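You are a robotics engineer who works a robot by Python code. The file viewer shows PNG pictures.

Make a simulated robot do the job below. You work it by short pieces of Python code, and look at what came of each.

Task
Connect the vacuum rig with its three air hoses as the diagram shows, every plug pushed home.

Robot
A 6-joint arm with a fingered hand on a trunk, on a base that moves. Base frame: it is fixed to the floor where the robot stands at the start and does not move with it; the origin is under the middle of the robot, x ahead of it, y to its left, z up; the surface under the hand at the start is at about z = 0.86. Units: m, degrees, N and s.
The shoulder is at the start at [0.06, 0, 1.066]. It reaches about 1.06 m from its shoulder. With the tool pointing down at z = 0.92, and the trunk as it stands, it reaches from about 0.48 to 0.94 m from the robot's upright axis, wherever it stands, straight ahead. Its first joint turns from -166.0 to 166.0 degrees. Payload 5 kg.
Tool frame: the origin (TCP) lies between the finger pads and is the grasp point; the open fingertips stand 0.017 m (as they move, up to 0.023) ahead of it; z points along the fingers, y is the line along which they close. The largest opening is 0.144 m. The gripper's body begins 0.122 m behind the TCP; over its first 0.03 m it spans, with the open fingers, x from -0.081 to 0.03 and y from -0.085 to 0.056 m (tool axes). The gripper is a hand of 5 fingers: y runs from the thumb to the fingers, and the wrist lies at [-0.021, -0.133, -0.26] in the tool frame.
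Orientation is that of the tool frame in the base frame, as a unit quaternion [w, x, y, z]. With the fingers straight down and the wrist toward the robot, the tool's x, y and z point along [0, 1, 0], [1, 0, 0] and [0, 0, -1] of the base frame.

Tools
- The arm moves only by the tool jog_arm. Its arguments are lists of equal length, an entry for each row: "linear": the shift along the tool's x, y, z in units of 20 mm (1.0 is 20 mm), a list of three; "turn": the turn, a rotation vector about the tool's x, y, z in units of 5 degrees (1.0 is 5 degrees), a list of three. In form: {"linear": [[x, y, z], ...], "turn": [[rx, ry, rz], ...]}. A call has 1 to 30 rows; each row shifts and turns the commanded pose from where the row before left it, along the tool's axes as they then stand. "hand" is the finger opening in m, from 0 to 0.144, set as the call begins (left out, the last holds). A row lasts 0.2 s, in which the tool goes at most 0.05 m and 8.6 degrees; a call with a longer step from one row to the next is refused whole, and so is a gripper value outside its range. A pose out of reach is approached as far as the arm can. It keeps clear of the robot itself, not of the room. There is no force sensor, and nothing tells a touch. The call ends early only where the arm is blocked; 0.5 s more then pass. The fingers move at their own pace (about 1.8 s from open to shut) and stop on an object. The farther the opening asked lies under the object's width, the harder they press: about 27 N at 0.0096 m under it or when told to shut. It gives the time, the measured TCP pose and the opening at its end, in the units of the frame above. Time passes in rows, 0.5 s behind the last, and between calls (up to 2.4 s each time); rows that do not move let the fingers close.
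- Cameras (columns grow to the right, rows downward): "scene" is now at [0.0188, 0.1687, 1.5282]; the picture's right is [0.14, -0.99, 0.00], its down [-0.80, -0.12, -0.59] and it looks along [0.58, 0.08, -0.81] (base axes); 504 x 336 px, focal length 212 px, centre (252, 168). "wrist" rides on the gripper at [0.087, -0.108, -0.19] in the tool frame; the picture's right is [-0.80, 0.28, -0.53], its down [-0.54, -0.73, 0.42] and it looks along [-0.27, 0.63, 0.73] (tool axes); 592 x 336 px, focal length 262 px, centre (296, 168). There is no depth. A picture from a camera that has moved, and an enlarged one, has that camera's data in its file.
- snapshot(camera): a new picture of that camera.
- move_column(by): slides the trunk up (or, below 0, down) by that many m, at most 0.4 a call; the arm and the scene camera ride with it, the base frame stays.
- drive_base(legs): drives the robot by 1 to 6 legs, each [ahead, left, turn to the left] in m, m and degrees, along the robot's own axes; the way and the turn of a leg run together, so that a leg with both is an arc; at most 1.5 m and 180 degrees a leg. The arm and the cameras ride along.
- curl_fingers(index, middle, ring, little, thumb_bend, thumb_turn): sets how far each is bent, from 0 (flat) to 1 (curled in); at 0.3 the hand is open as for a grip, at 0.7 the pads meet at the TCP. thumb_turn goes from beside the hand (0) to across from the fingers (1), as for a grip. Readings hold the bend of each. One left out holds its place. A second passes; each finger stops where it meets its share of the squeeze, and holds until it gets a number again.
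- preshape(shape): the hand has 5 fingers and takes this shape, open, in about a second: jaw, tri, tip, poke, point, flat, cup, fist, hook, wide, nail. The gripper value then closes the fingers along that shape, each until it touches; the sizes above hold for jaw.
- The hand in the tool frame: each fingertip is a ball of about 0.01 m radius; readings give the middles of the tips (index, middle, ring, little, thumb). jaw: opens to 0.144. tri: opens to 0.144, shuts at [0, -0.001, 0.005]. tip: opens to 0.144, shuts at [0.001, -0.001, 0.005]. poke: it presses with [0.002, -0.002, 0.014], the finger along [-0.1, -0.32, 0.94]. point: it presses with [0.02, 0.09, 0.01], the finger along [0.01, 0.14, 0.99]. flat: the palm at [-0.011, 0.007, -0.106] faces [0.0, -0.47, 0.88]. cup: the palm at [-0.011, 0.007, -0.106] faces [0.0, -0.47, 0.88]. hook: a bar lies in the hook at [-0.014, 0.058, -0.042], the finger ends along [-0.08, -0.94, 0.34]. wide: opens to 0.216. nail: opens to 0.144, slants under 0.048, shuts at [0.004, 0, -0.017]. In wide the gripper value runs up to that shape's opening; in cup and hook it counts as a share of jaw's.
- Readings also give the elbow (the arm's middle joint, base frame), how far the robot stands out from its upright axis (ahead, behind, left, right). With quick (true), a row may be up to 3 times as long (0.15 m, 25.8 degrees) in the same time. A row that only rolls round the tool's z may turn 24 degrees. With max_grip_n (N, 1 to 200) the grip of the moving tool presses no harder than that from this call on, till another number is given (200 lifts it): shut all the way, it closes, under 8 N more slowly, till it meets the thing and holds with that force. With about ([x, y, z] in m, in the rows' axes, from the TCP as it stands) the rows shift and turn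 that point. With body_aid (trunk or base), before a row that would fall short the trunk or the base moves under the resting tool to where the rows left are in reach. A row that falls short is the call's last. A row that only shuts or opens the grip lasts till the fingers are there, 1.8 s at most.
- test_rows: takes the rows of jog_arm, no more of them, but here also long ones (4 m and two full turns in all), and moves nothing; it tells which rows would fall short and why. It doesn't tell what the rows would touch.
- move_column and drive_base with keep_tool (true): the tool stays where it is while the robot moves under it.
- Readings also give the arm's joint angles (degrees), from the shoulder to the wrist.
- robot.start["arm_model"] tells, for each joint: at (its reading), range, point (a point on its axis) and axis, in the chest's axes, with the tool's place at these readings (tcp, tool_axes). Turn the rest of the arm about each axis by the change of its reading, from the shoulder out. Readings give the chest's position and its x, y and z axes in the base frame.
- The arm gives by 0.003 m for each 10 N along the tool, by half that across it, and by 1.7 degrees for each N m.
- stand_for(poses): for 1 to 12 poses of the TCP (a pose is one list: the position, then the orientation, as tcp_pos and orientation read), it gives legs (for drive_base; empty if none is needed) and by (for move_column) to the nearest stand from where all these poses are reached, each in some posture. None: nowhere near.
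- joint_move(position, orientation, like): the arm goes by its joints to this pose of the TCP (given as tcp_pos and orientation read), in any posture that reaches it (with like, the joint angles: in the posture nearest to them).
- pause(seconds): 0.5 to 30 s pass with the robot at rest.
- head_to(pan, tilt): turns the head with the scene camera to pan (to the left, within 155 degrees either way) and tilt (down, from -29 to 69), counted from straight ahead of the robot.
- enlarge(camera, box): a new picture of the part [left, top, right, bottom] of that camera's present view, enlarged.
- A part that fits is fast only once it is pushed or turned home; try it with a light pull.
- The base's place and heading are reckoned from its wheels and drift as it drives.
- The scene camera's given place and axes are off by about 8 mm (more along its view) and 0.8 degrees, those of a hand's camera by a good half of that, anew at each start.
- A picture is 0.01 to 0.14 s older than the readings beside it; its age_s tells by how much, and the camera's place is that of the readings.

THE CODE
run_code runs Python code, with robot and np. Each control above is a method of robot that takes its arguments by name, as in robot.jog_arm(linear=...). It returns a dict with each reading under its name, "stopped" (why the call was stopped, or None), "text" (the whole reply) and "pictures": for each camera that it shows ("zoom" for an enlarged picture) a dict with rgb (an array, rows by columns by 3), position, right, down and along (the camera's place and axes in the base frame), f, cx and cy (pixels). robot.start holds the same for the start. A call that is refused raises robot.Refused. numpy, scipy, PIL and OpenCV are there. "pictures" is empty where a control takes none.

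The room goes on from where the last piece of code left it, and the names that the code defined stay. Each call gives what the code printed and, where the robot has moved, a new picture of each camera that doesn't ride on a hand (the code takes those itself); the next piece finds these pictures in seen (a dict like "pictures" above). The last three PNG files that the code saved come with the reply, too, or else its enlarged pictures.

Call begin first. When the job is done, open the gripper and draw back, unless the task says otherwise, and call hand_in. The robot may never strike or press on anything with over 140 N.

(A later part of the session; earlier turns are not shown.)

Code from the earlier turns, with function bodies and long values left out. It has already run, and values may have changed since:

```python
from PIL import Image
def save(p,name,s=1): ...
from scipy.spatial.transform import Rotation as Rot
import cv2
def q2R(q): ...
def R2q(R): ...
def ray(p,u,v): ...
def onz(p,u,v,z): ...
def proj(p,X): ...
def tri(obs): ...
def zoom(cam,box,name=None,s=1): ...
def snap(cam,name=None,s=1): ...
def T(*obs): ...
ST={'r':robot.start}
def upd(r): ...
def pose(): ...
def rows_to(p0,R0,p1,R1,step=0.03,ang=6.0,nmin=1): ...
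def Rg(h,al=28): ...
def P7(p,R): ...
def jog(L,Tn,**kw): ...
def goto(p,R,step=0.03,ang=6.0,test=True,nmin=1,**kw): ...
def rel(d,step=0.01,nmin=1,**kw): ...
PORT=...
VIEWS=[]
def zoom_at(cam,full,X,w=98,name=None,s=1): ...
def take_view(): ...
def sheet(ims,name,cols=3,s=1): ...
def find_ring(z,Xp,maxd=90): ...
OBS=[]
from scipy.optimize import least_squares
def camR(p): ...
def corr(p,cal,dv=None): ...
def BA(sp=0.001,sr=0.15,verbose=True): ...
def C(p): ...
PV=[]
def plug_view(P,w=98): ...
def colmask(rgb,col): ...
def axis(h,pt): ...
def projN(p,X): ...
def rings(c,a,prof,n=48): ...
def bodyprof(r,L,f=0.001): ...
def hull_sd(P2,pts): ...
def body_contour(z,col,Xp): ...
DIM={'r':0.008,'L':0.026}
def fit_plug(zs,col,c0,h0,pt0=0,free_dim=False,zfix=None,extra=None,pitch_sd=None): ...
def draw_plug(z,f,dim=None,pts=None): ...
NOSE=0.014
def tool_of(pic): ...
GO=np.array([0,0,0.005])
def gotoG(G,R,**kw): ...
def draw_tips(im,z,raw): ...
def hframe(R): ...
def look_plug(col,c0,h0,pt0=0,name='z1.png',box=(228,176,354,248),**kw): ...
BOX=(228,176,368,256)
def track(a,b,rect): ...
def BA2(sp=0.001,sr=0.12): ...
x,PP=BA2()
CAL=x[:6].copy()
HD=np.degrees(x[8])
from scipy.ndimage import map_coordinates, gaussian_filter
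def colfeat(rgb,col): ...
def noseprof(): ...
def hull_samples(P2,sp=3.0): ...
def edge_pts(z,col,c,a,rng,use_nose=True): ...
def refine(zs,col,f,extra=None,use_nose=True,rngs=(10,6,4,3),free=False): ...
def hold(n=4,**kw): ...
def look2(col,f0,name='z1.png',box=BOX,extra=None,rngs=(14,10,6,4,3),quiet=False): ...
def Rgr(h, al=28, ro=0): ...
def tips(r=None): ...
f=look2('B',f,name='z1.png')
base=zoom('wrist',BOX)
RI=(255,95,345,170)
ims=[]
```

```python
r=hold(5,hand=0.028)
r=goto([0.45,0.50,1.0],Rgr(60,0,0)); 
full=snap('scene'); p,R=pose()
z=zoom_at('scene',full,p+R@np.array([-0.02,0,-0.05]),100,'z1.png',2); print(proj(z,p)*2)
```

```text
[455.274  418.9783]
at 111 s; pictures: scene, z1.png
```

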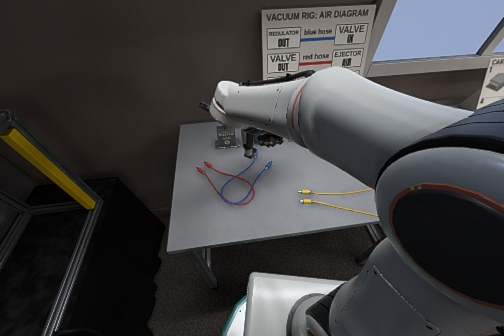

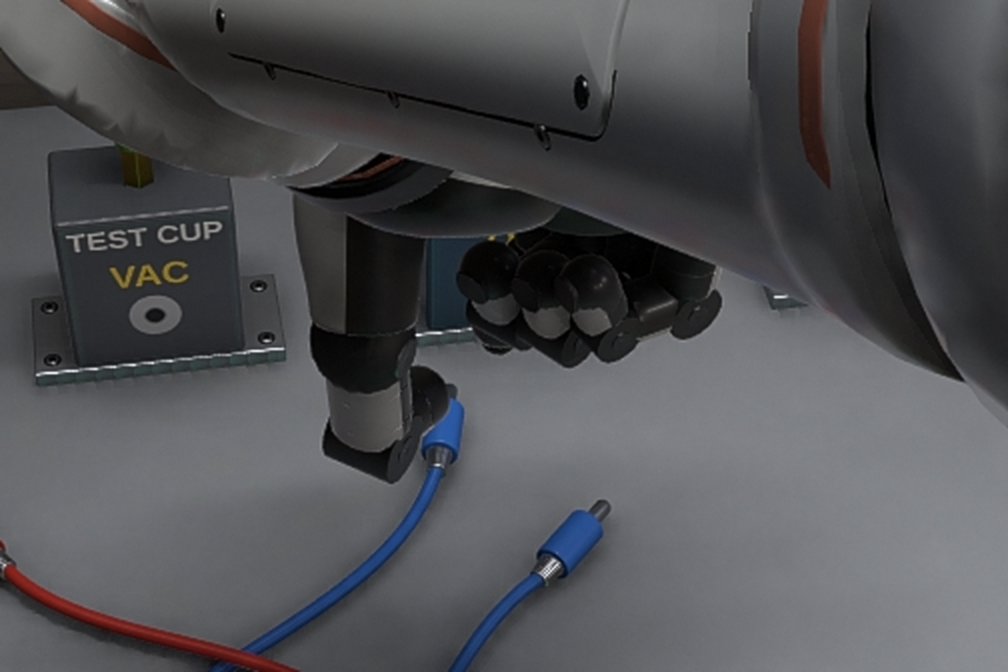

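```python
for (u,v,xx) in [(615,360,-0.068),(690,336,-0.072),(570,365,-0.045)]:
    o,d=ray(z,u/2,v/2); o=R.T@(o-p); d=R.T@d; print(o+d*(xx-o[0])/d[0])
U=axis(HD,0); V=axis(HD+90,0)
def tf(X): d=np.array(X)-PORT['reg']; return np.array([d@U,d@V,X[2]])
F=[C(v['full']) for v in VIEWS]
X,e=tri([(F[0],147,100),(F[3],34,154),(F[4],49,50),(F[8],286,43)]); print('board BL',tf(X),np.round(e,1).tolist())
X,e=tri([(F[4],383,23),(F[5],207,33),(F[6],255,41),(F[7],383,90)]); print('board BR',tf(X),np.round(e,1).tolist())
X,e=tri([(F[0],190,124),(F[3],89,186),(F[4],52,108),(F[2],248,77)]); print('knob',tf(X),np.round(e,1).tolist())
X,e=tri([(F[0],107,250),(F[1],194,119),(F[2],89,138),(F[8],133,47)]); print('cup',tf(X),np.round(e,1).tolist())
```

```text
[-0.068  -0.0149 -0.0789]
[-0.072   0.0271 -0.0584]
[-0.045  -0.0017 -0.0532]
board BL [ 0.0866 -0.0099  1.0358] [[1.2, 1.6], [-2.6, 0.1], [0.9, 0.1], [1.0, -0.7]]
board BR [ 0.0887 -0.4314  1.0364] [[-1.3, -0.6], [2.9, -1.3], [0.9, -2.2], [-2.8, 1.1]]
knob [ 0.0256 -0.0005  1.0251] [[-0.6, 1.0], [-1.5, -0.7], [0.3, 1.6], [1.4, -0.7]]
cup [0.0245 0.1606 0.9995] [[-1.0, 0.6], [1.1, 0.2], [-0.8, -0.4], [0.3, 0.2]]
at 111 s; pictures: none, as the robot has not moved
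```

```python
GO=np.array([0.0035,0,-0.017]); AL=22
BOX=(236,170,376,250)
cB=np.array([0.5583,0.5152,0.868]);h=-2.7
r=gotoG(cB-0.003*axis(h,0)+[0,0,0.05],Rgr(h,AL)); 
r=gotoG(cB-0.003*axis(h,0)+[0,0,0.016],Rgr(h,AL),step=0.01); tips()
raw=zoom('wrist',BOX); f0=fit_plug([C(raw)],'B',cB,h,-3,zfix=0.868,pitch_sd=1)
f=look2('B',f0,box=BOX)
```

```text
idx [0.0029, 0.0233, -0.0154] th [0.0027, -0.0252, -0.0178] w 0.0244 G [0.5562 0.5147 0.8823] tipz [0.8805 0.8827]
plug [0.5579 0.5153 0.8694] h -2.3 pt -1.7 err 0.30 off mm [  2.4  -0.2 -12.1] dh 0.2 G [0.5555 0.5156 0.8816] sd [0.  0.2 0.4 0.4 0.7]
at 115 s; pictures: scene, z1.png
```

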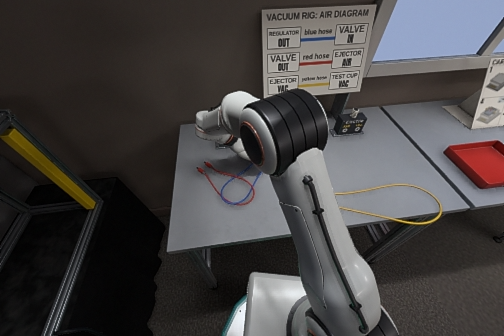

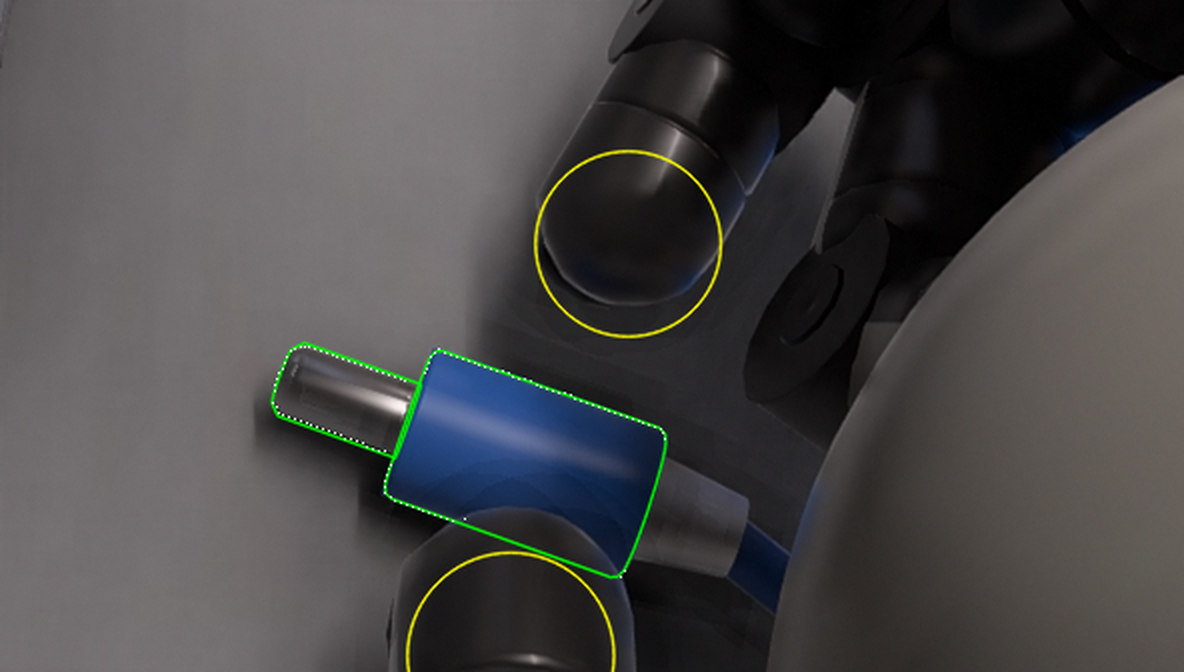

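```python
def touch_down(f,n=8,st=0.002,box=None):
    box=box or BOX
    prev=zoom('wrist',box); X=f['c']+axis(f['h'],f['pt'])*0.018; z=f['z']
    u=proj(z,X); ex=proj(z,X+[0,0,st])-u; rect=np.array([u[0]-45,u[1]-35,u[0]+45,u[1]+35]); ims=[prev['rgb']]
    for i in range(n):
        rel([0,0,-st],nmin=3); cur=zoom('wrist',box); ims.append(cur['rgb'])
        d,s=track(prev['rgb'],cur['rgb'],tuple(np.round(rect).astype(int))); rect+=np.r_[d,d]; prev=cur
        fr=d@ex/(ex@ex); print('frac %.2f'%fr,np.round(d,1),end=' '); tips()
        if fr<0.4 and (pose()[0]+pose()[1]@GO)[2]<0.879: break
    return ims
r=hold(4,hand=0.032)
ims=touch_down(f); sheet(ims,'s.png',3)
f=look2('B',dict(c=f['c'],h=f['h'],pt=f['pt']),box=BOX)
```

```text
frac 0.43 [ 0.2 -2. ] idx [0.0035, 0.0261, -0.0152] th [0.0029, -0.0281, -0.0175] w 0.029 G [0.5545 0.5154 0.8821] tipz [0.8804 0.8823]
frac 1.34 [-2.8 -7.2] idx [0.0035, 0.0261, -0.0152] th [0.0029, -0.0281, -0.0175] w 0.029 G [0.5551 0.5153 0.8806] tipz [0.8789 0.8808]
frac 0.78 [ 1.2 -3.3] idx [0.0035, 0.0261, -0.0152] th [0.0029, -0.0281, -0.0175] w 0.029 G [0.5535 0.515  0.8797] tipz [0.878  0.8799]
frac 1.14 [ 1.4 -4.9] idx [0.0035, 0.0261, -0.0152] th [0.0029, -0.0281, -0.0175] w 0.029 G [0.5545 0.5157 0.8756] tipz [0.8739 0.8758]
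frac 2.28 [ 2.6 -9.9] idx [0.0035, 0.0261, -0.0152] th [0.0029, -0.0281, -0.0175] w 0.029 G [0.5539 0.5161 0.8733] tipz [0.8716 0.8735]
frac 0.24 [-2.9 -2.1] idx [0.0035, 0.0259, -0.0159] th [0.0029, -0.0281, -0.0175] w 0.0307 G [0.5531 0.5162 0.8722] tipz [0.8711 0.8724]
plug [0.5588 0.5153 0.8691] h -2.8 pt -2.5 err 0.21 off mm [ 4.3 -0.3 -0.7] dh -0.3 G [0.5545 0.5157 0.8698] sd [0.  0.1 0.2 0.4 0.8]
at 122 s; pictures: scene, s.png, z1.png
```

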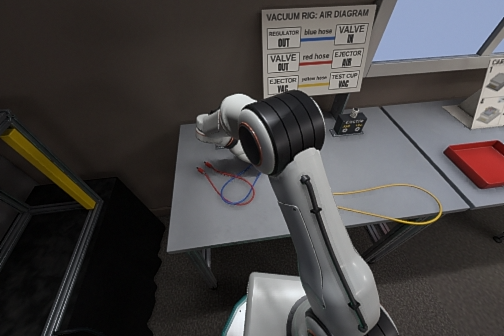

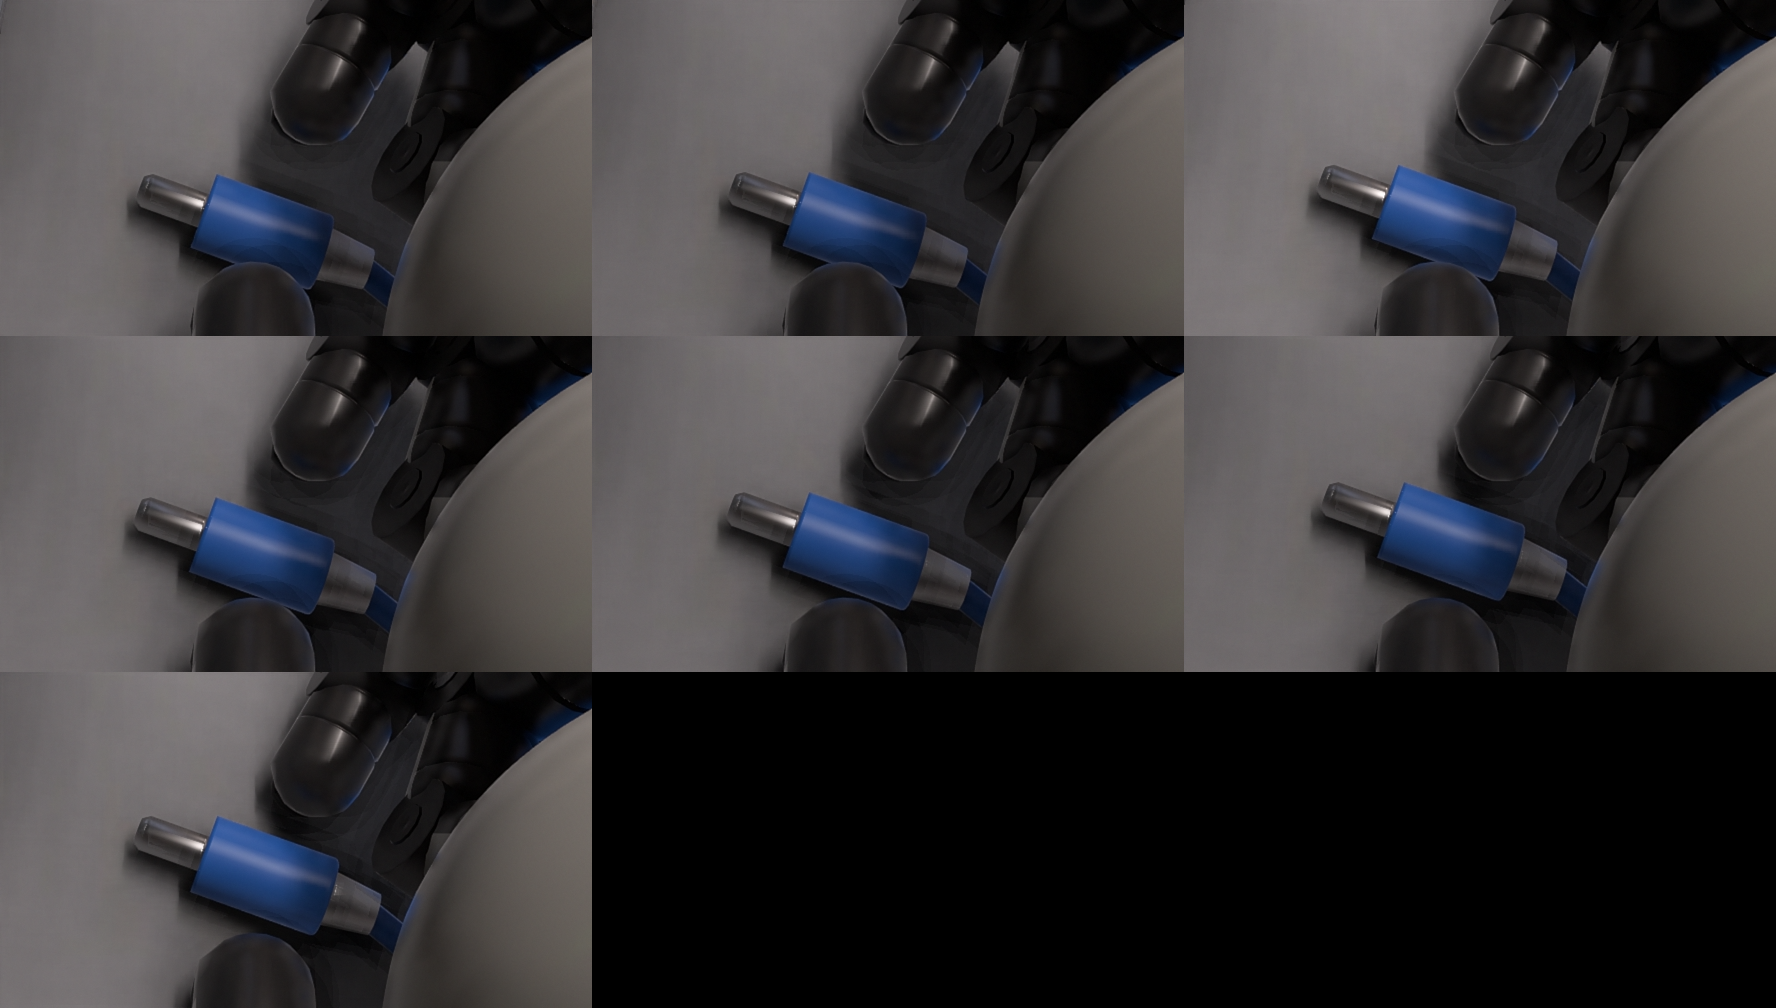

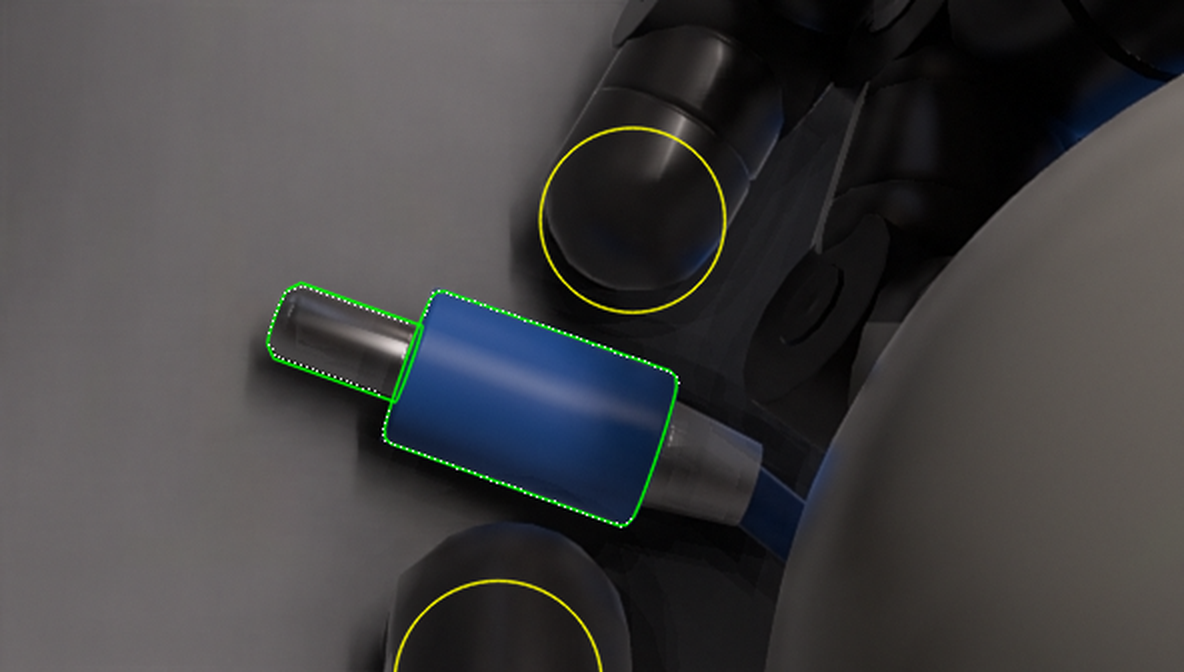

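```python
r=rel(f['H']@np.array([0.001,0,-0.001]),nmin=3); tips()
f=look2('B',dict(c=f['c'],h=f['h'],pt=f['pt']),box=BOX,name=None)
r=hold(8,hand=0.0,max_grip_n=5); tips()
f=look2('B',f,box=BOX,name='z1.png')
r=hold(4,hand=0.0,max_grip_n=20); tips()
f=look2('B',f,box=BOX,name='z2.png')
```

```text
idx [0.0023, 0.0271, -0.0157] th [0.0029, -0.0281, -0.0175] w 0.033 G [0.5527 0.5167 0.871 ] tipz [0.8693 0.8712]
plug [0.559  0.5154 0.87  ] h -2.8 pt -2.6 err 0.23 off mm [ 3.7 -0.6 -0.1] dh -0.3 G [0.5553 0.5161 0.8701] sd [0.  0.1 0.2 0.4 0.8]
idx [0.0036, 0.0145, -0.0154] th [0.0029, -0.0191, -0.0179] w 0.01 G [0.5529 0.5171 0.8708] tipz [0.8693 0.8714]
plug [0.5594 0.5179 0.8703] h -4.0 pt -2.4 err 0.44 off mm [3.9 1.5 0.4] dh -1.6 G [0.5555 0.5166 0.8699] sd [0.  0.3 0.5 0.5 0.9]
idx [0.0052, 0.0122, -0.016] th [0.0033, -0.0183, -0.0176] w 0.0095 G [0.5528 0.5171 0.8705] tipz [0.8702 0.8709]
plug [0.5593 0.5178 0.87  ] h -2.4 pt -1.7 err 0.42 off mm [3.8 1.5 0.4] dh 0.1 G [0.5554 0.5166 0.8695] sd [0.  0.2 0.3 0.4 0.8]
at 126 s; pictures: scene, z1.png, z2.png
```

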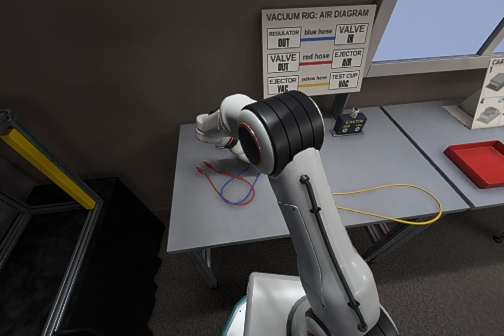

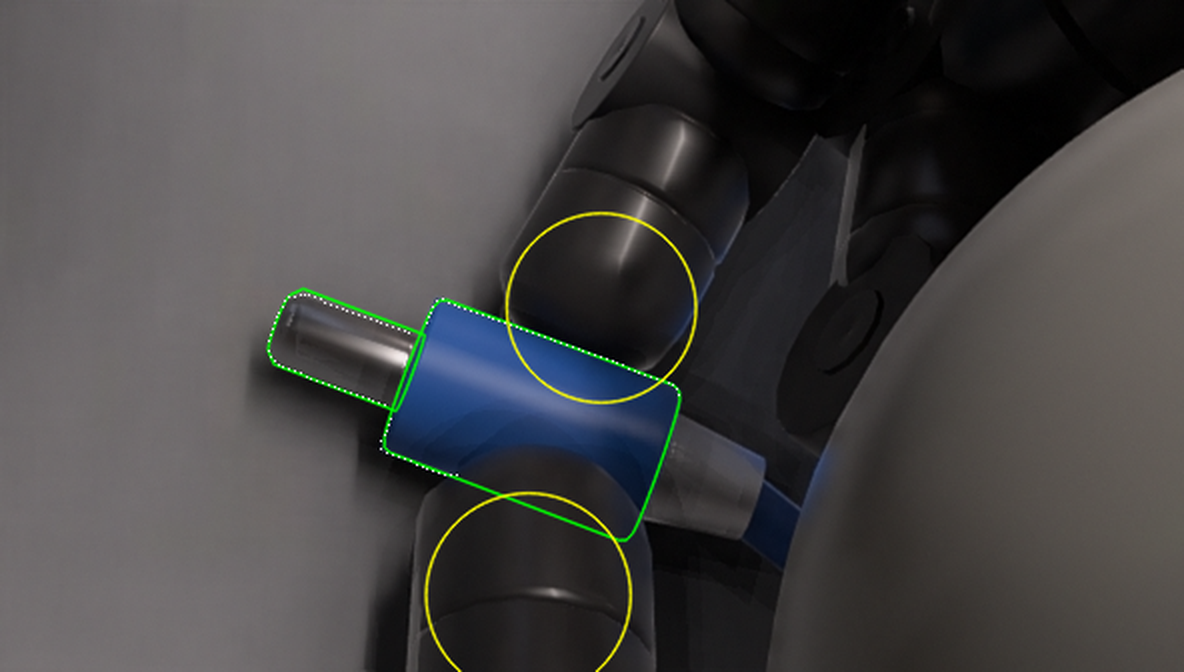

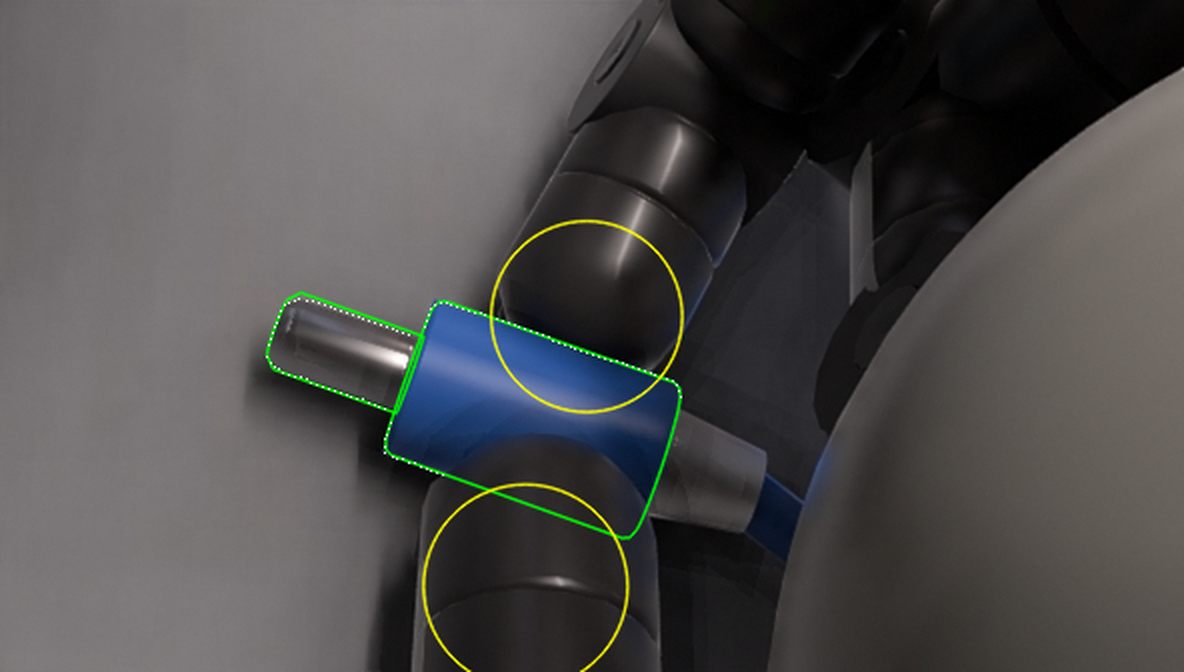

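```python
RN=0.0038
r=rel([0,0,0.024],step=0.006); tips()
f=look2('B',f,box=BOX,name=None)
def pose_for(f,port,gap,al=None,ro=0):
    # tool pose that lays the plug on the port's axis with the nose tip 'gap' before the face
    R=Rgr(HD,AL if al is None else al,ro); a=R@f['at']; rv=np.cross(a,U); R=Rot.from_rotvec(rv/np.linalg.norm(rv)*np.arcsin(np.linalg.norm(rv))).as_matrix()@R
    c=PORT[port]-U*(gap+NOSE+DIM['L']/2); return c-R@f['ct'],R
p,R=pose_for(f,'reg',0.015); r=goto(p,R,step=0.008,ang=3); tips()
BOX2=(206,165,346,245)
f=look2('B',f,box=BOX2); print(tf(f['c']+axis(f['h'],f['pt'])*0.027))
snap('wrist','w.png',2)
```

```text
idx [0.0052, 0.0122, -0.016] th [0.0033, -0.0183, -0.0176] w 0.0093 G [0.5532 0.5169 0.8948] tipz [0.8945 0.8952]
plug [0.5598 0.5176 0.894 ] h -1.7 pt 0.2 err 0.32 off mm [ 4.   0.9 -1.1] dh 0.7 G [0.5557 0.5169 0.8951] sd [0.  0.3 0.4 0.4 0.7]
idx [0.0052, 0.0122, -0.016] th [0.0033, -0.0183, -0.0176] w 0.0097 G [0.5842 0.4754 0.9014] tipz [0.9011 0.9018]
plug [0.589  0.4764 0.8994] h 13.9 pt -0.1 err 0.35 off mm [ 4.   0.9 -1.1] dh 0.5 G [0.5853 0.4747 0.9005] sd [0.1 0.3 0.5 0.4 0.7]
[-0.0126 -0.0021  0.8994]
at 129 s; pictures: scene, z1.png, w.png
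```

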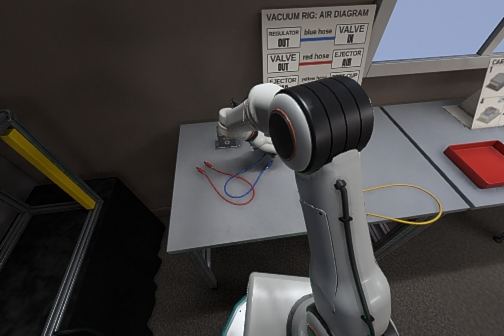

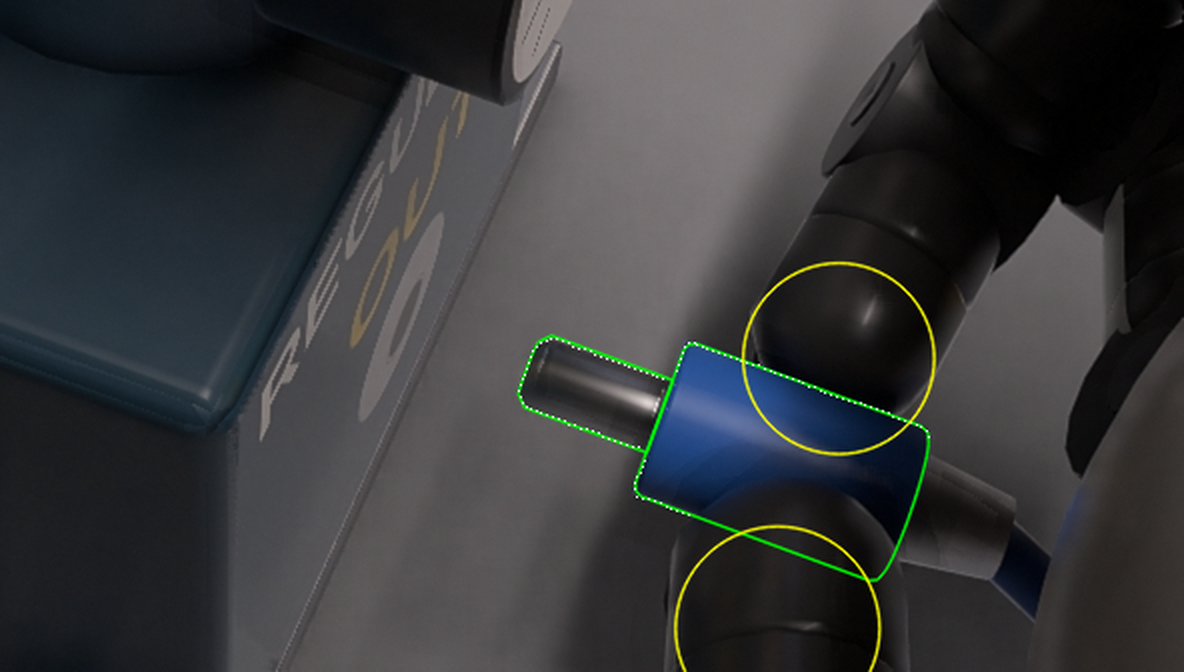

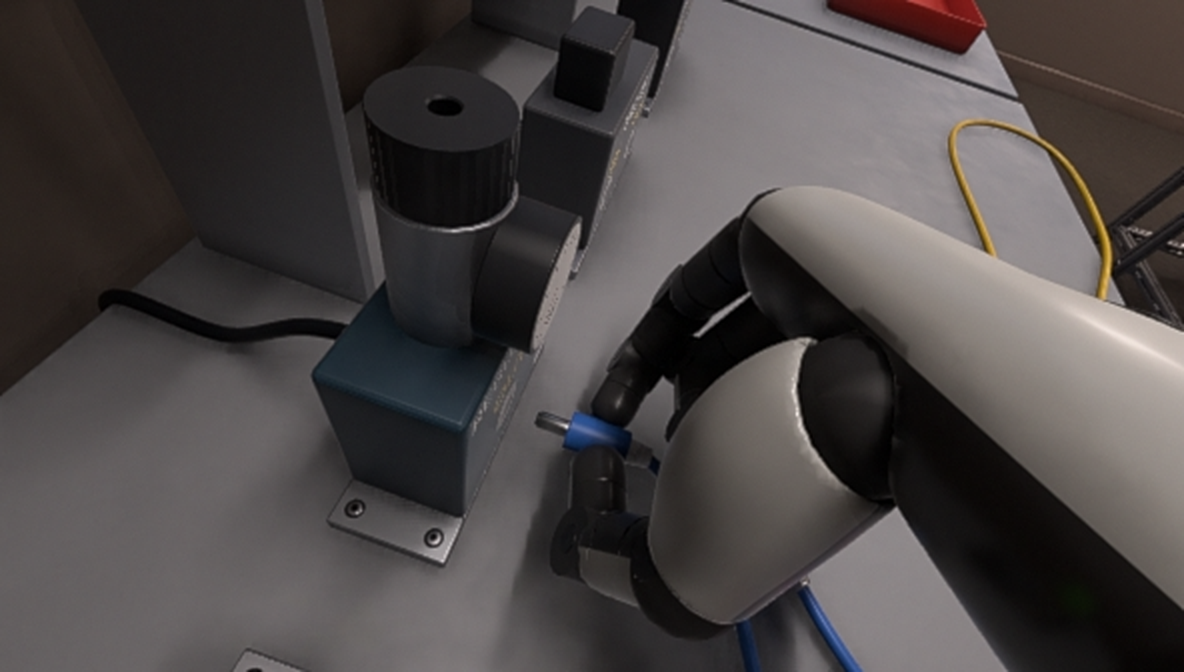

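```python
ZV=np.array([0,0,1.]); TF=np.column_stack([U,V,ZV])
def ring_pts(c,r=0.011,n=90):
    t=np.linspace(0,2*np.pi,n,endpoint=False); return c+np.outer(np.cos(t),V)*r+np.outer(np.sin(t),ZV)*r
def fit_ring(z,c0,f=None,sdp=0.0015):
    g=gaussian_filter(z['rgb'].astype(np.float32)[...,0]*0.5+z['rgb'].astype(np.float32)[...,1]*0.5,0.8)
    def I(P): return map_coordinates(g,[P[:,1]-0.5,P[:,0]-0.5],order=1,mode='nearest')
    P=projN(z,ring_pts(c0)); pts,n=hull_samples(P,2.0); Pi=projN(z,ring_pts(c0,0.0025,30))
    occ=[projN(z,rings(f['c'],axis(f['h'],f['pt']),pr)) for pr in (noseprof(),bodyprof(DIM['r'],DIM['L']))] if f else []
    def vis(P):
        ok=np.ones(len(P),bool)
        for o in occ: ok&=hull_sd(o,P)>4
        return ok
    best=(-1e9,None)
    for du in range(-22,23):
        for dv in range(-22,23):
            d=np.array([du,dv]); s=np.clip(I(pts+d-1.5*n)-I(pts+d+1.5*n),-15,15).mean()
            if s>best[0]: best=(s,d)
    o,dd=ray(z,*(proj(z,c0)+best[1])); c=o+dd*np.linalg.norm(c0-o)
    for rng in (4,3,2):
        pts,n=hull_samples(projN(z,ring_pts(c)),1.5); ok=vis(pts); pts,n=pts[ok],n[ok]; t=np.arange(-rng,rng+.01,0.25)
        S=map_coordinates(g,[pts[:,1,None]-0.5+n[:,1,None]*t,pts[:,0,None]-0.5+n[:,0,None]*t],order=1,mode='nearest')
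        D=-np.gradient(S,axis=1)*4; j=D.argmax(1); ok=(j>0)&(j<len(t)-1)&(D.max(1)>1.5); E=(pts+n*t[j][:,None])[ok]
        def res(x):
            o=hull_sd(projN(z,ring_pts(x)),E); return np.r_[np.sign(o)*0.5*np.sqrt(np.log1p((o/0.5)**2))/0.7,(x-c0)/sdp]
        s=least_squares(res,c,x_scale=0.001); c=s.x
    return c,E,best[0],np.sqrt(np.diag(TF.T@np.linalg.inv(s.jac.T@s.jac)@TF))*1000
def align(f,port,col,name='z1.png',box=None,ring=True):
    f=look2(col,f,box=box or BOX2,name=None); z=f['z']; tip=f['c']+axis(f['h'],f['pt'])*(DIM['L']/2+NOSE); im=f['im']
    f['tip']=tip; f['e_abs']=TF.T@(tip-PORT[port])
    print('tip-port by arm (u,v,z) mm',np.round(f['e_abs']*1000,1))
    if ring:
        c,E,sc,sd=fit_ring(z,PORT[port],f); f['e']=TF.T@(tip-c); f['ring']=c
        print('tip-ring by picture mm',np.round(f['e']*1000,1),'ring-port',np.round(TF.T@(c-PORT[port])*1000,1),'score %.1f'%sc,'sd',np.round(sd,1))
        cv2.polylines(im,[np.round((projN(z,ring_pts(c))-0.5)*16).astype(np.int32)],True,(255,0,255),1,cv2.LINE_AA,4)
    if name: Image.fromarray(im).resize((1184,672),Image.LANCZOS).save(name)
    return f
BOX2=(236,175,335,231)
f=align(f,'reg','B')
full=C(snap('wrist'))
for nm,u,v,dist in [('thumb joint',551,545,0.2),('thumb base',648,520,0.11),('index mid',665,278,0.2),('gauge',582,235,0.17),('gauge',533,350,0.16)]:
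    o,d=ray(full,u/2,v/2); print(nm,tf(o+d*dist))
print('cam',tf(full['position']))
```

```text
plug [0.5889 0.4769 0.9002] h 13.7 pt -0.5 err 0.42 off mm [ 4.   1.3 -0.3] dh 0.3 G [0.5853 0.4747 0.9005] sd [0.1 0.2 0.3 0.3 0.4]
tip-port by arm (u,v,z) mm [-12.6  -1.8  -0. ]
tip-ring by picture mm [-13.4  -0.7  -2.3] ring-port [ 0.8 -1.1  2.2] score 15.0 sd [0.1 0.3 0.5]
thumb joint [-0.0348  0.0466  0.9057]
thumb base [-0.0477  0.0633  0.9971]
index mid [-0.0415 -0.042   0.9615]
gauge [-0.0099 -0.0224  0.9851]
gauge [-0.0086  0.0132  0.9669]
cam [-0.027   0.1043  1.0971]
at 129 s; pictures: z1.png
```

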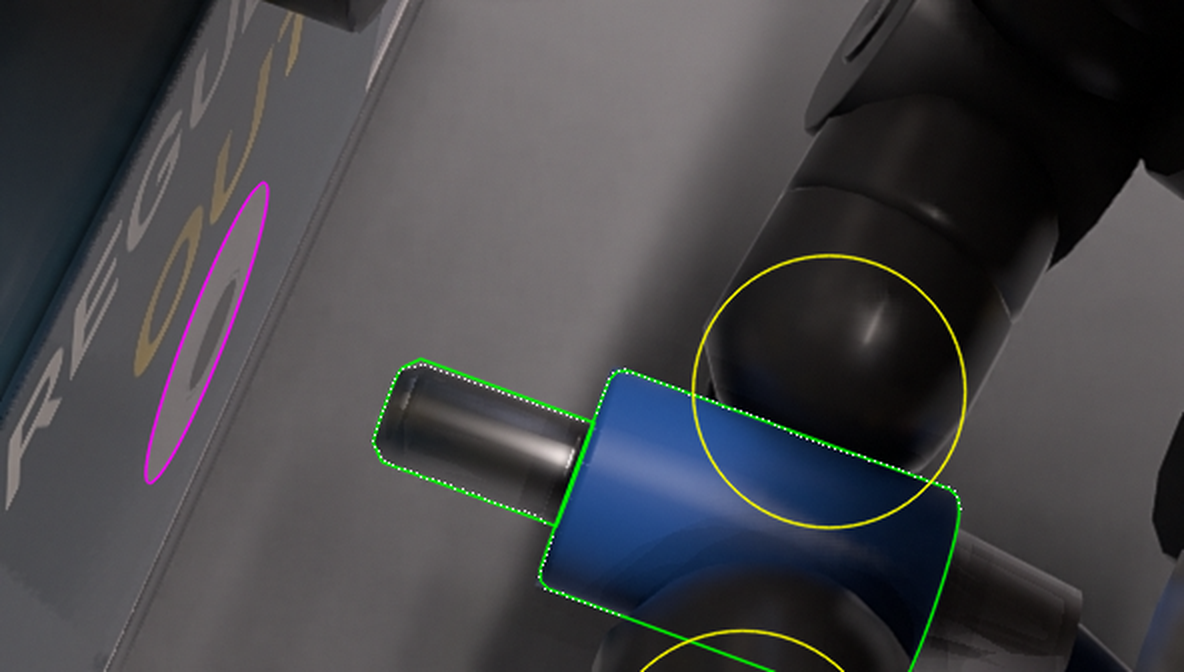

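```python
def relT(du,dv,dz,**kw):
    kw.setdefault('nmin',3); kw.setdefault('step',0.003); return rel(TF@np.array([du,dv,dz])/1000,**kw)
def los(f):
    l=TF.T@(f['z']['position']-f['tip']); l[0]=0; l/=np.linalg.norm(l); pp=np.array([0,l[2],-l[1]])
    print('perp: pic %.1f arm %.1f | along LOS: pic %.1f arm %.1f'%(f.get('e',f['e_abs'])@pp*1000,f['e_abs']@pp*1000,f.get('e',f['e_abs'])@l*1000,f['e_abs']@l*1000)); return pp,l
r=relT(9,0.4,1.7); tips()
f=align(f,'reg','B'); los(f)
```

```text
idx [0.0052, 0.0122, -0.016] th [0.0033, -0.0183, -0.0176] w 0.0097 G [0.5925 0.4772 0.9016] tipz [0.9013 0.902 ]
plug [0.5975 0.48   0.9007] h 13.8 pt -0.4 err 0.45 off mm [ 4.   1.2 -0.4] dh 0.4 G [0.5939 0.4778 0.9011] sd [0.1 0.1 0.2 0.3 0.4]
tip-port by arm (u,v,z) mm [-3.4 -0.8  0.5]
tip-ring by picture mm [-4.9 -0.5 -1.3] ring-port [ 1.4 -0.3  1.8] score 13.9 sd [0.1 0.4 0.8]
perp: pic 0.1 arm -0.9 | along LOS: pic -1.4 arm 0.1
at 130 s; pictures: scene, z1.png
```

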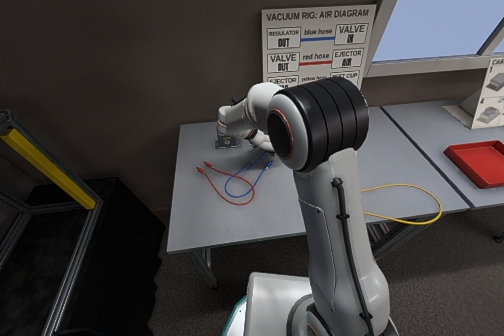

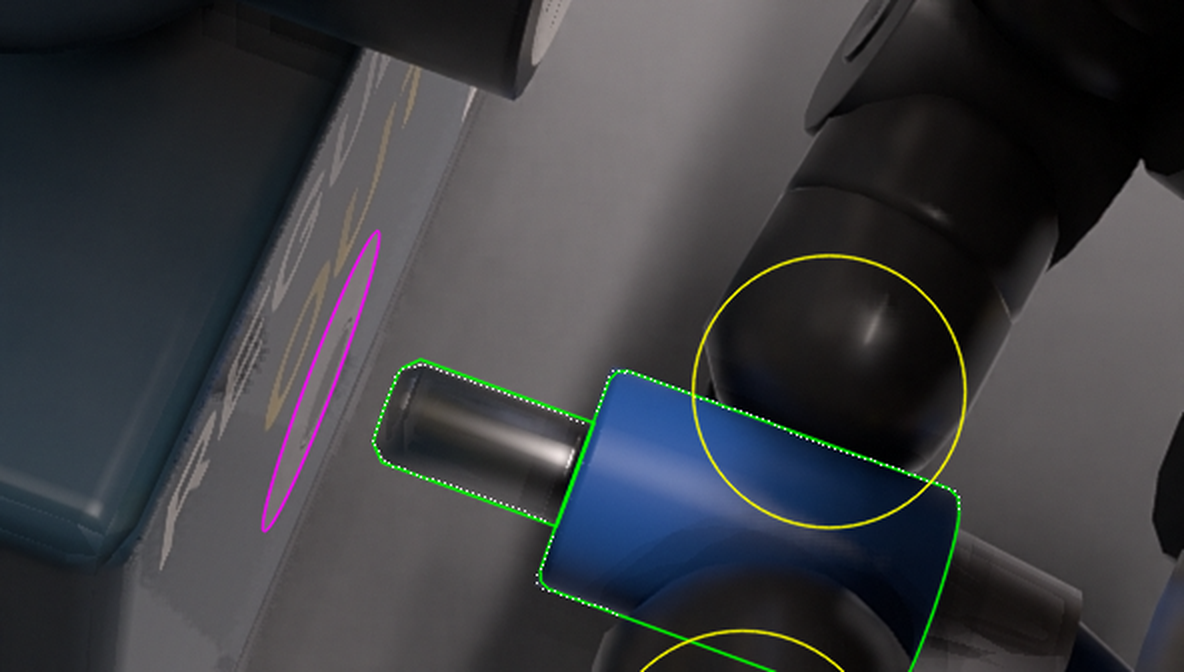

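```python
r=relT(8,0.3,0.6,step=0.002); tips()
f=align(f,'reg','B',ring=False); los(f)
zoom('wrist',(236,175,335,231),'z2.png',2);
```

```text
idx [0.0052, 0.0122, -0.016] th [0.0026, -0.018, -0.0186] w 0.0091 G [0.5967 0.4786 0.9038] tipz [0.9035 0.9049]
plug [0.6027 0.4821 0.902 ] h 13.3 pt -0.6 err 0.42 off mm [ 3.4  1.1 -0.3] dh 0.0 G [0.5997 0.4802 0.9023] sd [0.  0.1 0.2 0.3 0.4]
tip-port by arm (u,v,z) mm [ 2.1 -0.2  1.8]
perp: pic -1.0 arm -1.0 | along LOS: pic 1.4 arm 1.4
at 132 s; pictures: scene, z1.png, z2.png
```

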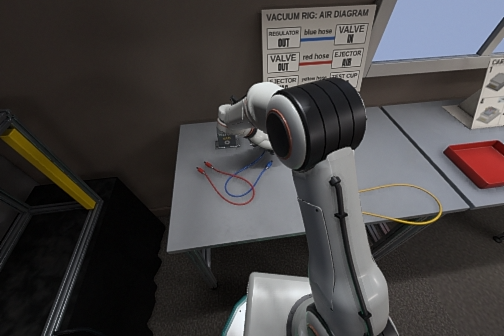

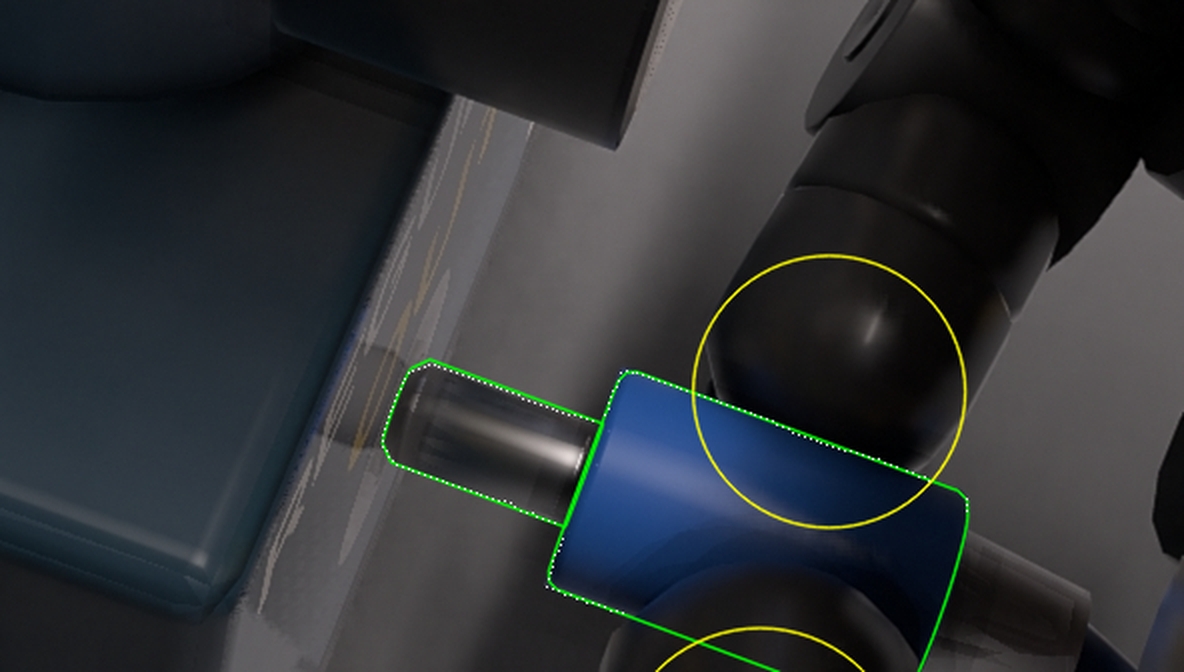

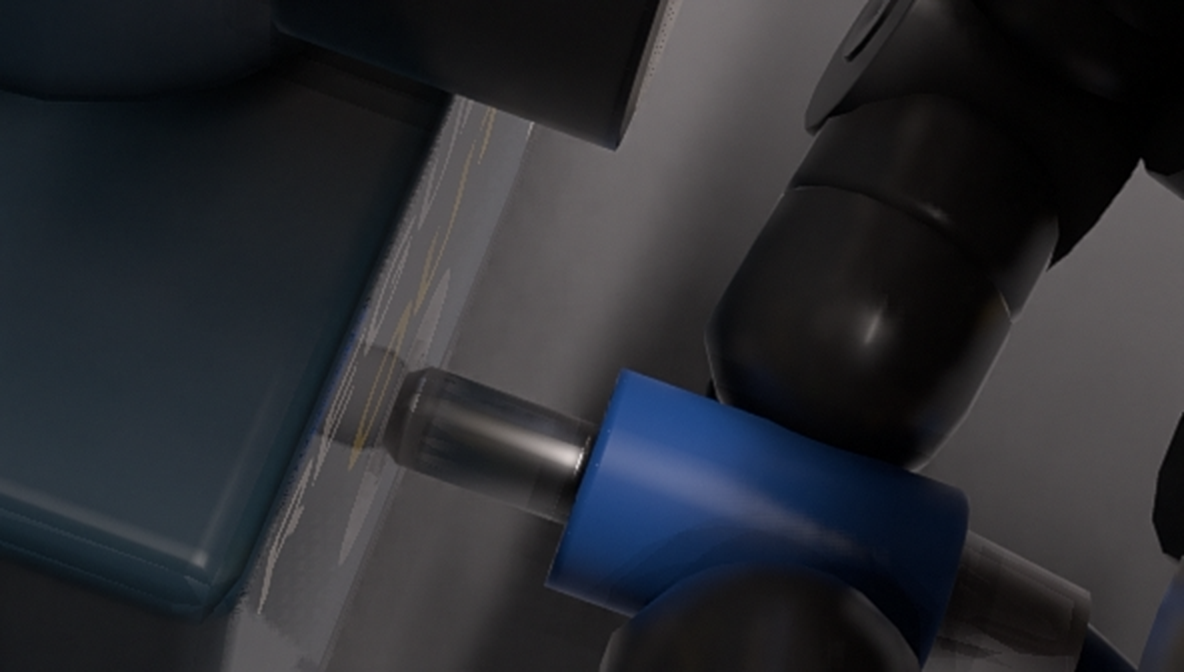

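```python
r=relT(-16,0,0,step=0.004); tips()
f=align(f,'reg','B'); los(f)
# height of the ports over the table, from frontal views
ims=[]
for k,i,z,c,e in OBS:
    if (k,i) in [('reg',7),('reg',9),('vin',7),('vout',6),('cup',8),('reg',4)]:
        zz=corr(z,CAL,x[15:].reshape(-1,6)[i]); im=z['rgb'].copy()
        for dz,colr in ((-0.040,(0,255,0)),(-0.034,(255,255,0))):
            for s in np.arange(-0.03,0.031,0.01):
                u=proj(zz,PORT[k]+V*s+ZV*dz); cv2.circle(im,(int(u[0]*16-8),int(u[1]*16-8)),16,colr,-1,cv2.LINE_AA,4)
        ims.append(im)
sheet(ims,'s.png',3)
```

```text
idx [0.0041, 0.0136, -0.0153] th [0.0027, -0.0178, -0.0181] w 0.0072 G [0.5847 0.4752 0.9034] tipz [0.9021 0.904 ]
plug [0.5901 0.4786 0.9018] h 14.5 pt -0.2 err 0.48 off mm [ 3.9  1.3 -1.4] dh 1.1 G [0.5866 0.4765 0.9031] sd [0.  0.1 0.2 0.2 0.4]
tip-port by arm (u,v,z) mm [-10.9   0.    1.7]
tip-ring by picture mm [-12.   -0.5  -0.1] ring-port [1.1 0.6 1.8] score 15.0 sd [0.1 0.3 0.6]
perp: pic -0.4 arm -0.8 | along LOS: pic -0.3 arm 1.5
at 133 s; pictures: scene, z1.png, s.png
```

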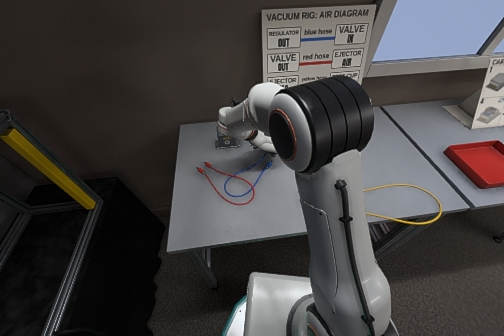

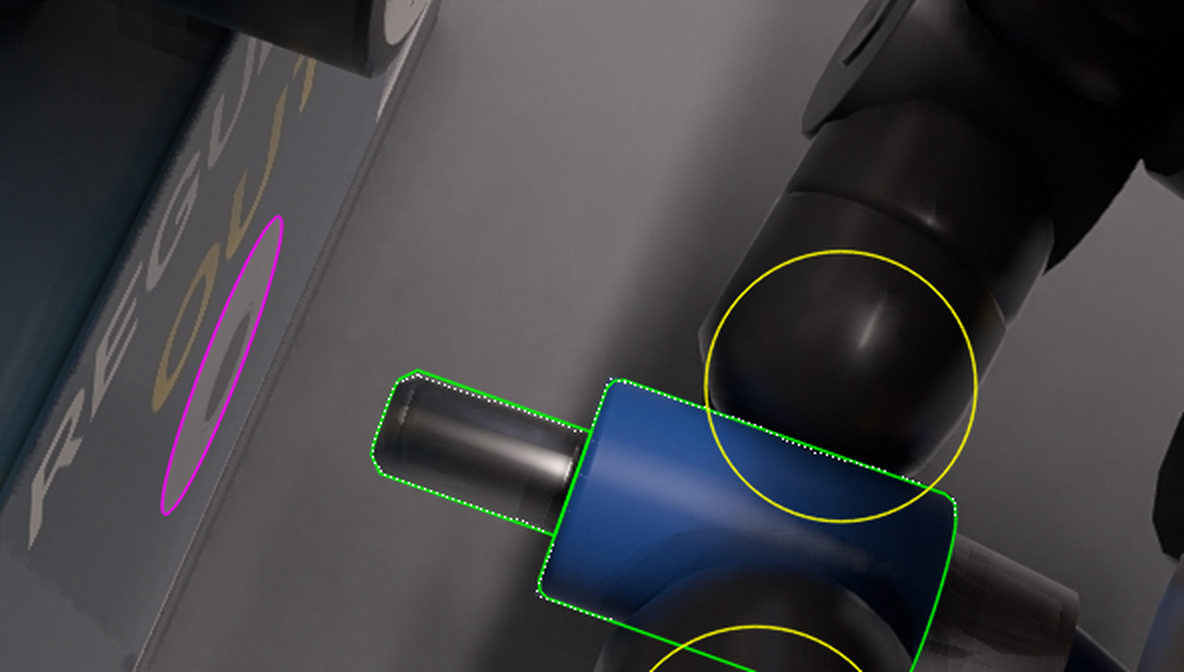

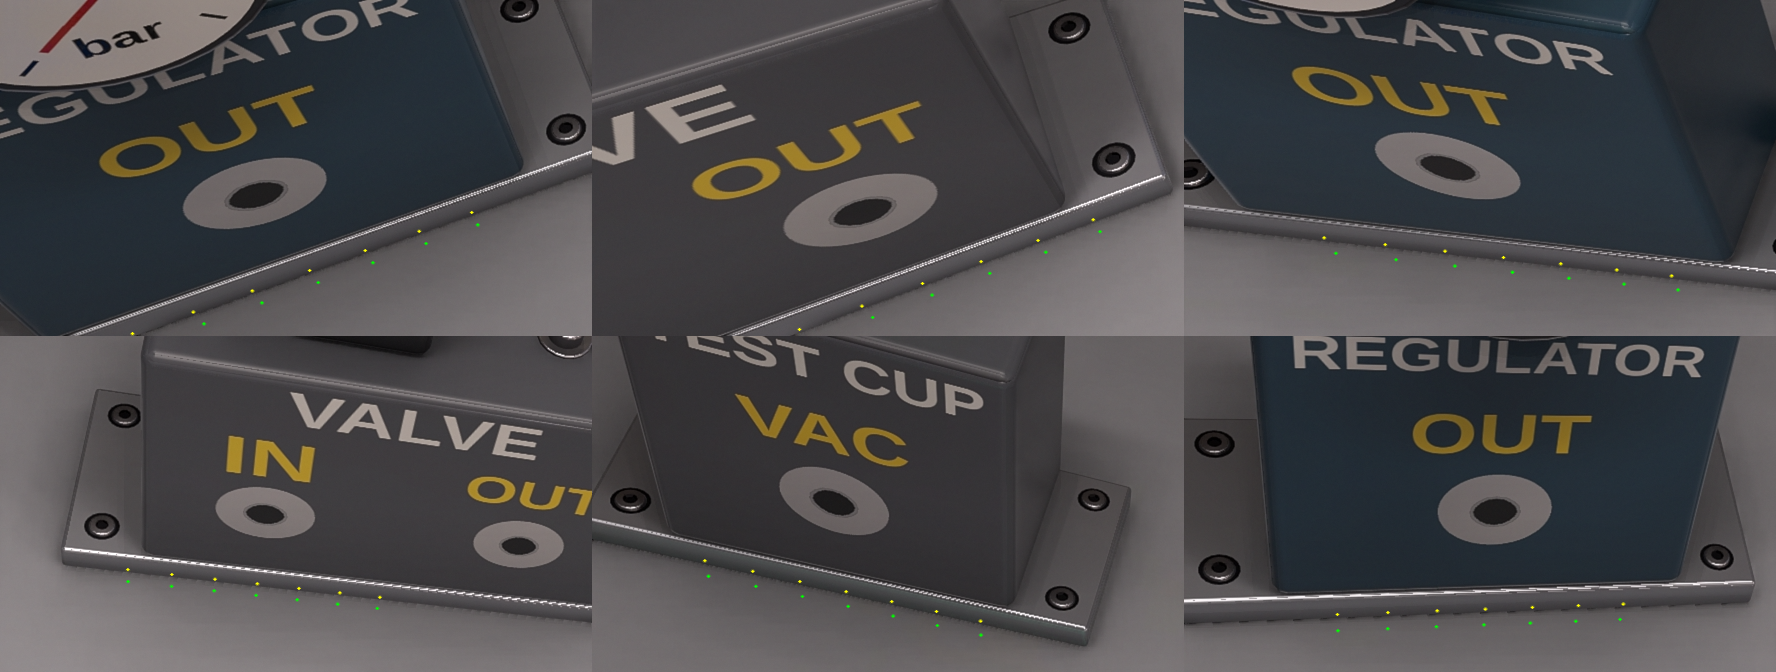

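```python
D=x[15:].reshape(-1,6)
for k,c0 in (('B1',[0.5222,0.494,0.868]),('B2',[0.5027,0.4605,0.868])):
    zs=[corr(PV[j][k],CAL,D[9+j]) for j in range(3)]; obs=[]
    for z in zs:
        f0=fit_plug([z],'B',np.array(c0),-30,-3); 
        if k=='B2' and z is zs[1]: f0=dict(c=np.array(c0),h=-30,pt=-3)
        g=refine([z],'B',f0); print(k,g['c'],round(g['h'],1),round(g['pt'],1),round(g['err'],2)); obs.append((z,*proj(z,g['c'])))
    print('tri',tri(obs))
Z={(k,i):corr(z,CAL,D[i]) for k,i,z,c,e in OBS}
print(sorted(Z))
sheet([Z[kk]['rgb'] for kk in [('reg',0),('reg',1),('reg',2),('reg',8),('reg',9),('reg',10)] if kk in Z],'s.png',3)
```

```text
B1 [0.5227 0.4956 0.8668] -28.9 -2.4 0.19
B1 [0.5224 0.4941 0.8667] -29.5 -2.4 0.2
B1 [0.5219 0.4877 0.8513] -27.5 2.9 0.41
tri (array([0.5211, 0.495 , 0.8717]), [array([ 2.0173, -1.105 ]), array([-0.6456, -1.0211]), array([2.5947, 1.764 ])])
B2 [0.5032 0.4614 0.8669] -29.3 -2.2 0.18
B2 [0.5028 0.4599 0.8672] -29.9 -2.4 0.2
B2 [0.5015 0.4597 0.8668] -30.5 -2.1 0.23
tri (array([0.5018, 0.4615, 0.8715]), [array([0.2503, 0.2126]), array([-0.8368,  1.3079]), array([-0.4317, -1.1771])])
[('air', 0), ('air', 1), ('air', 3), ('air', 5), ('air', 6), ('air', 10), ('air', 11), ('cup', 1), ('cup', 2), ('cup', 8), ('cup', 9), ('reg', 0), ('reg', 1), ('reg', 2), ('reg', 3), ('reg', 4), ('reg', 7), ('reg', 8), ('reg', 9), ('reg', 10), ('reg', 11), ('vac', 0), ('vac', 1), ('vac', 3), ('vac', 5), ('vac', 6), ('vac', 10), ('vac', 11), ('vin', 0), ('vin', 1), ('vin', 2), ('vin', 3), ('vin', 4), ('vin', 5), ('vin', 6), ('vin', 7), ('vin', 9), ('vin', 10), ('vin', 11), ('vout', 0), ('vout', 1), ('vout', 2), ('vout', 3), ('vout', 4), ('vout', 5), ('vout', 6), ('vout', 7), ('vout', 10), ('vout', 11)]
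at 133 s; pictures: s.png
```

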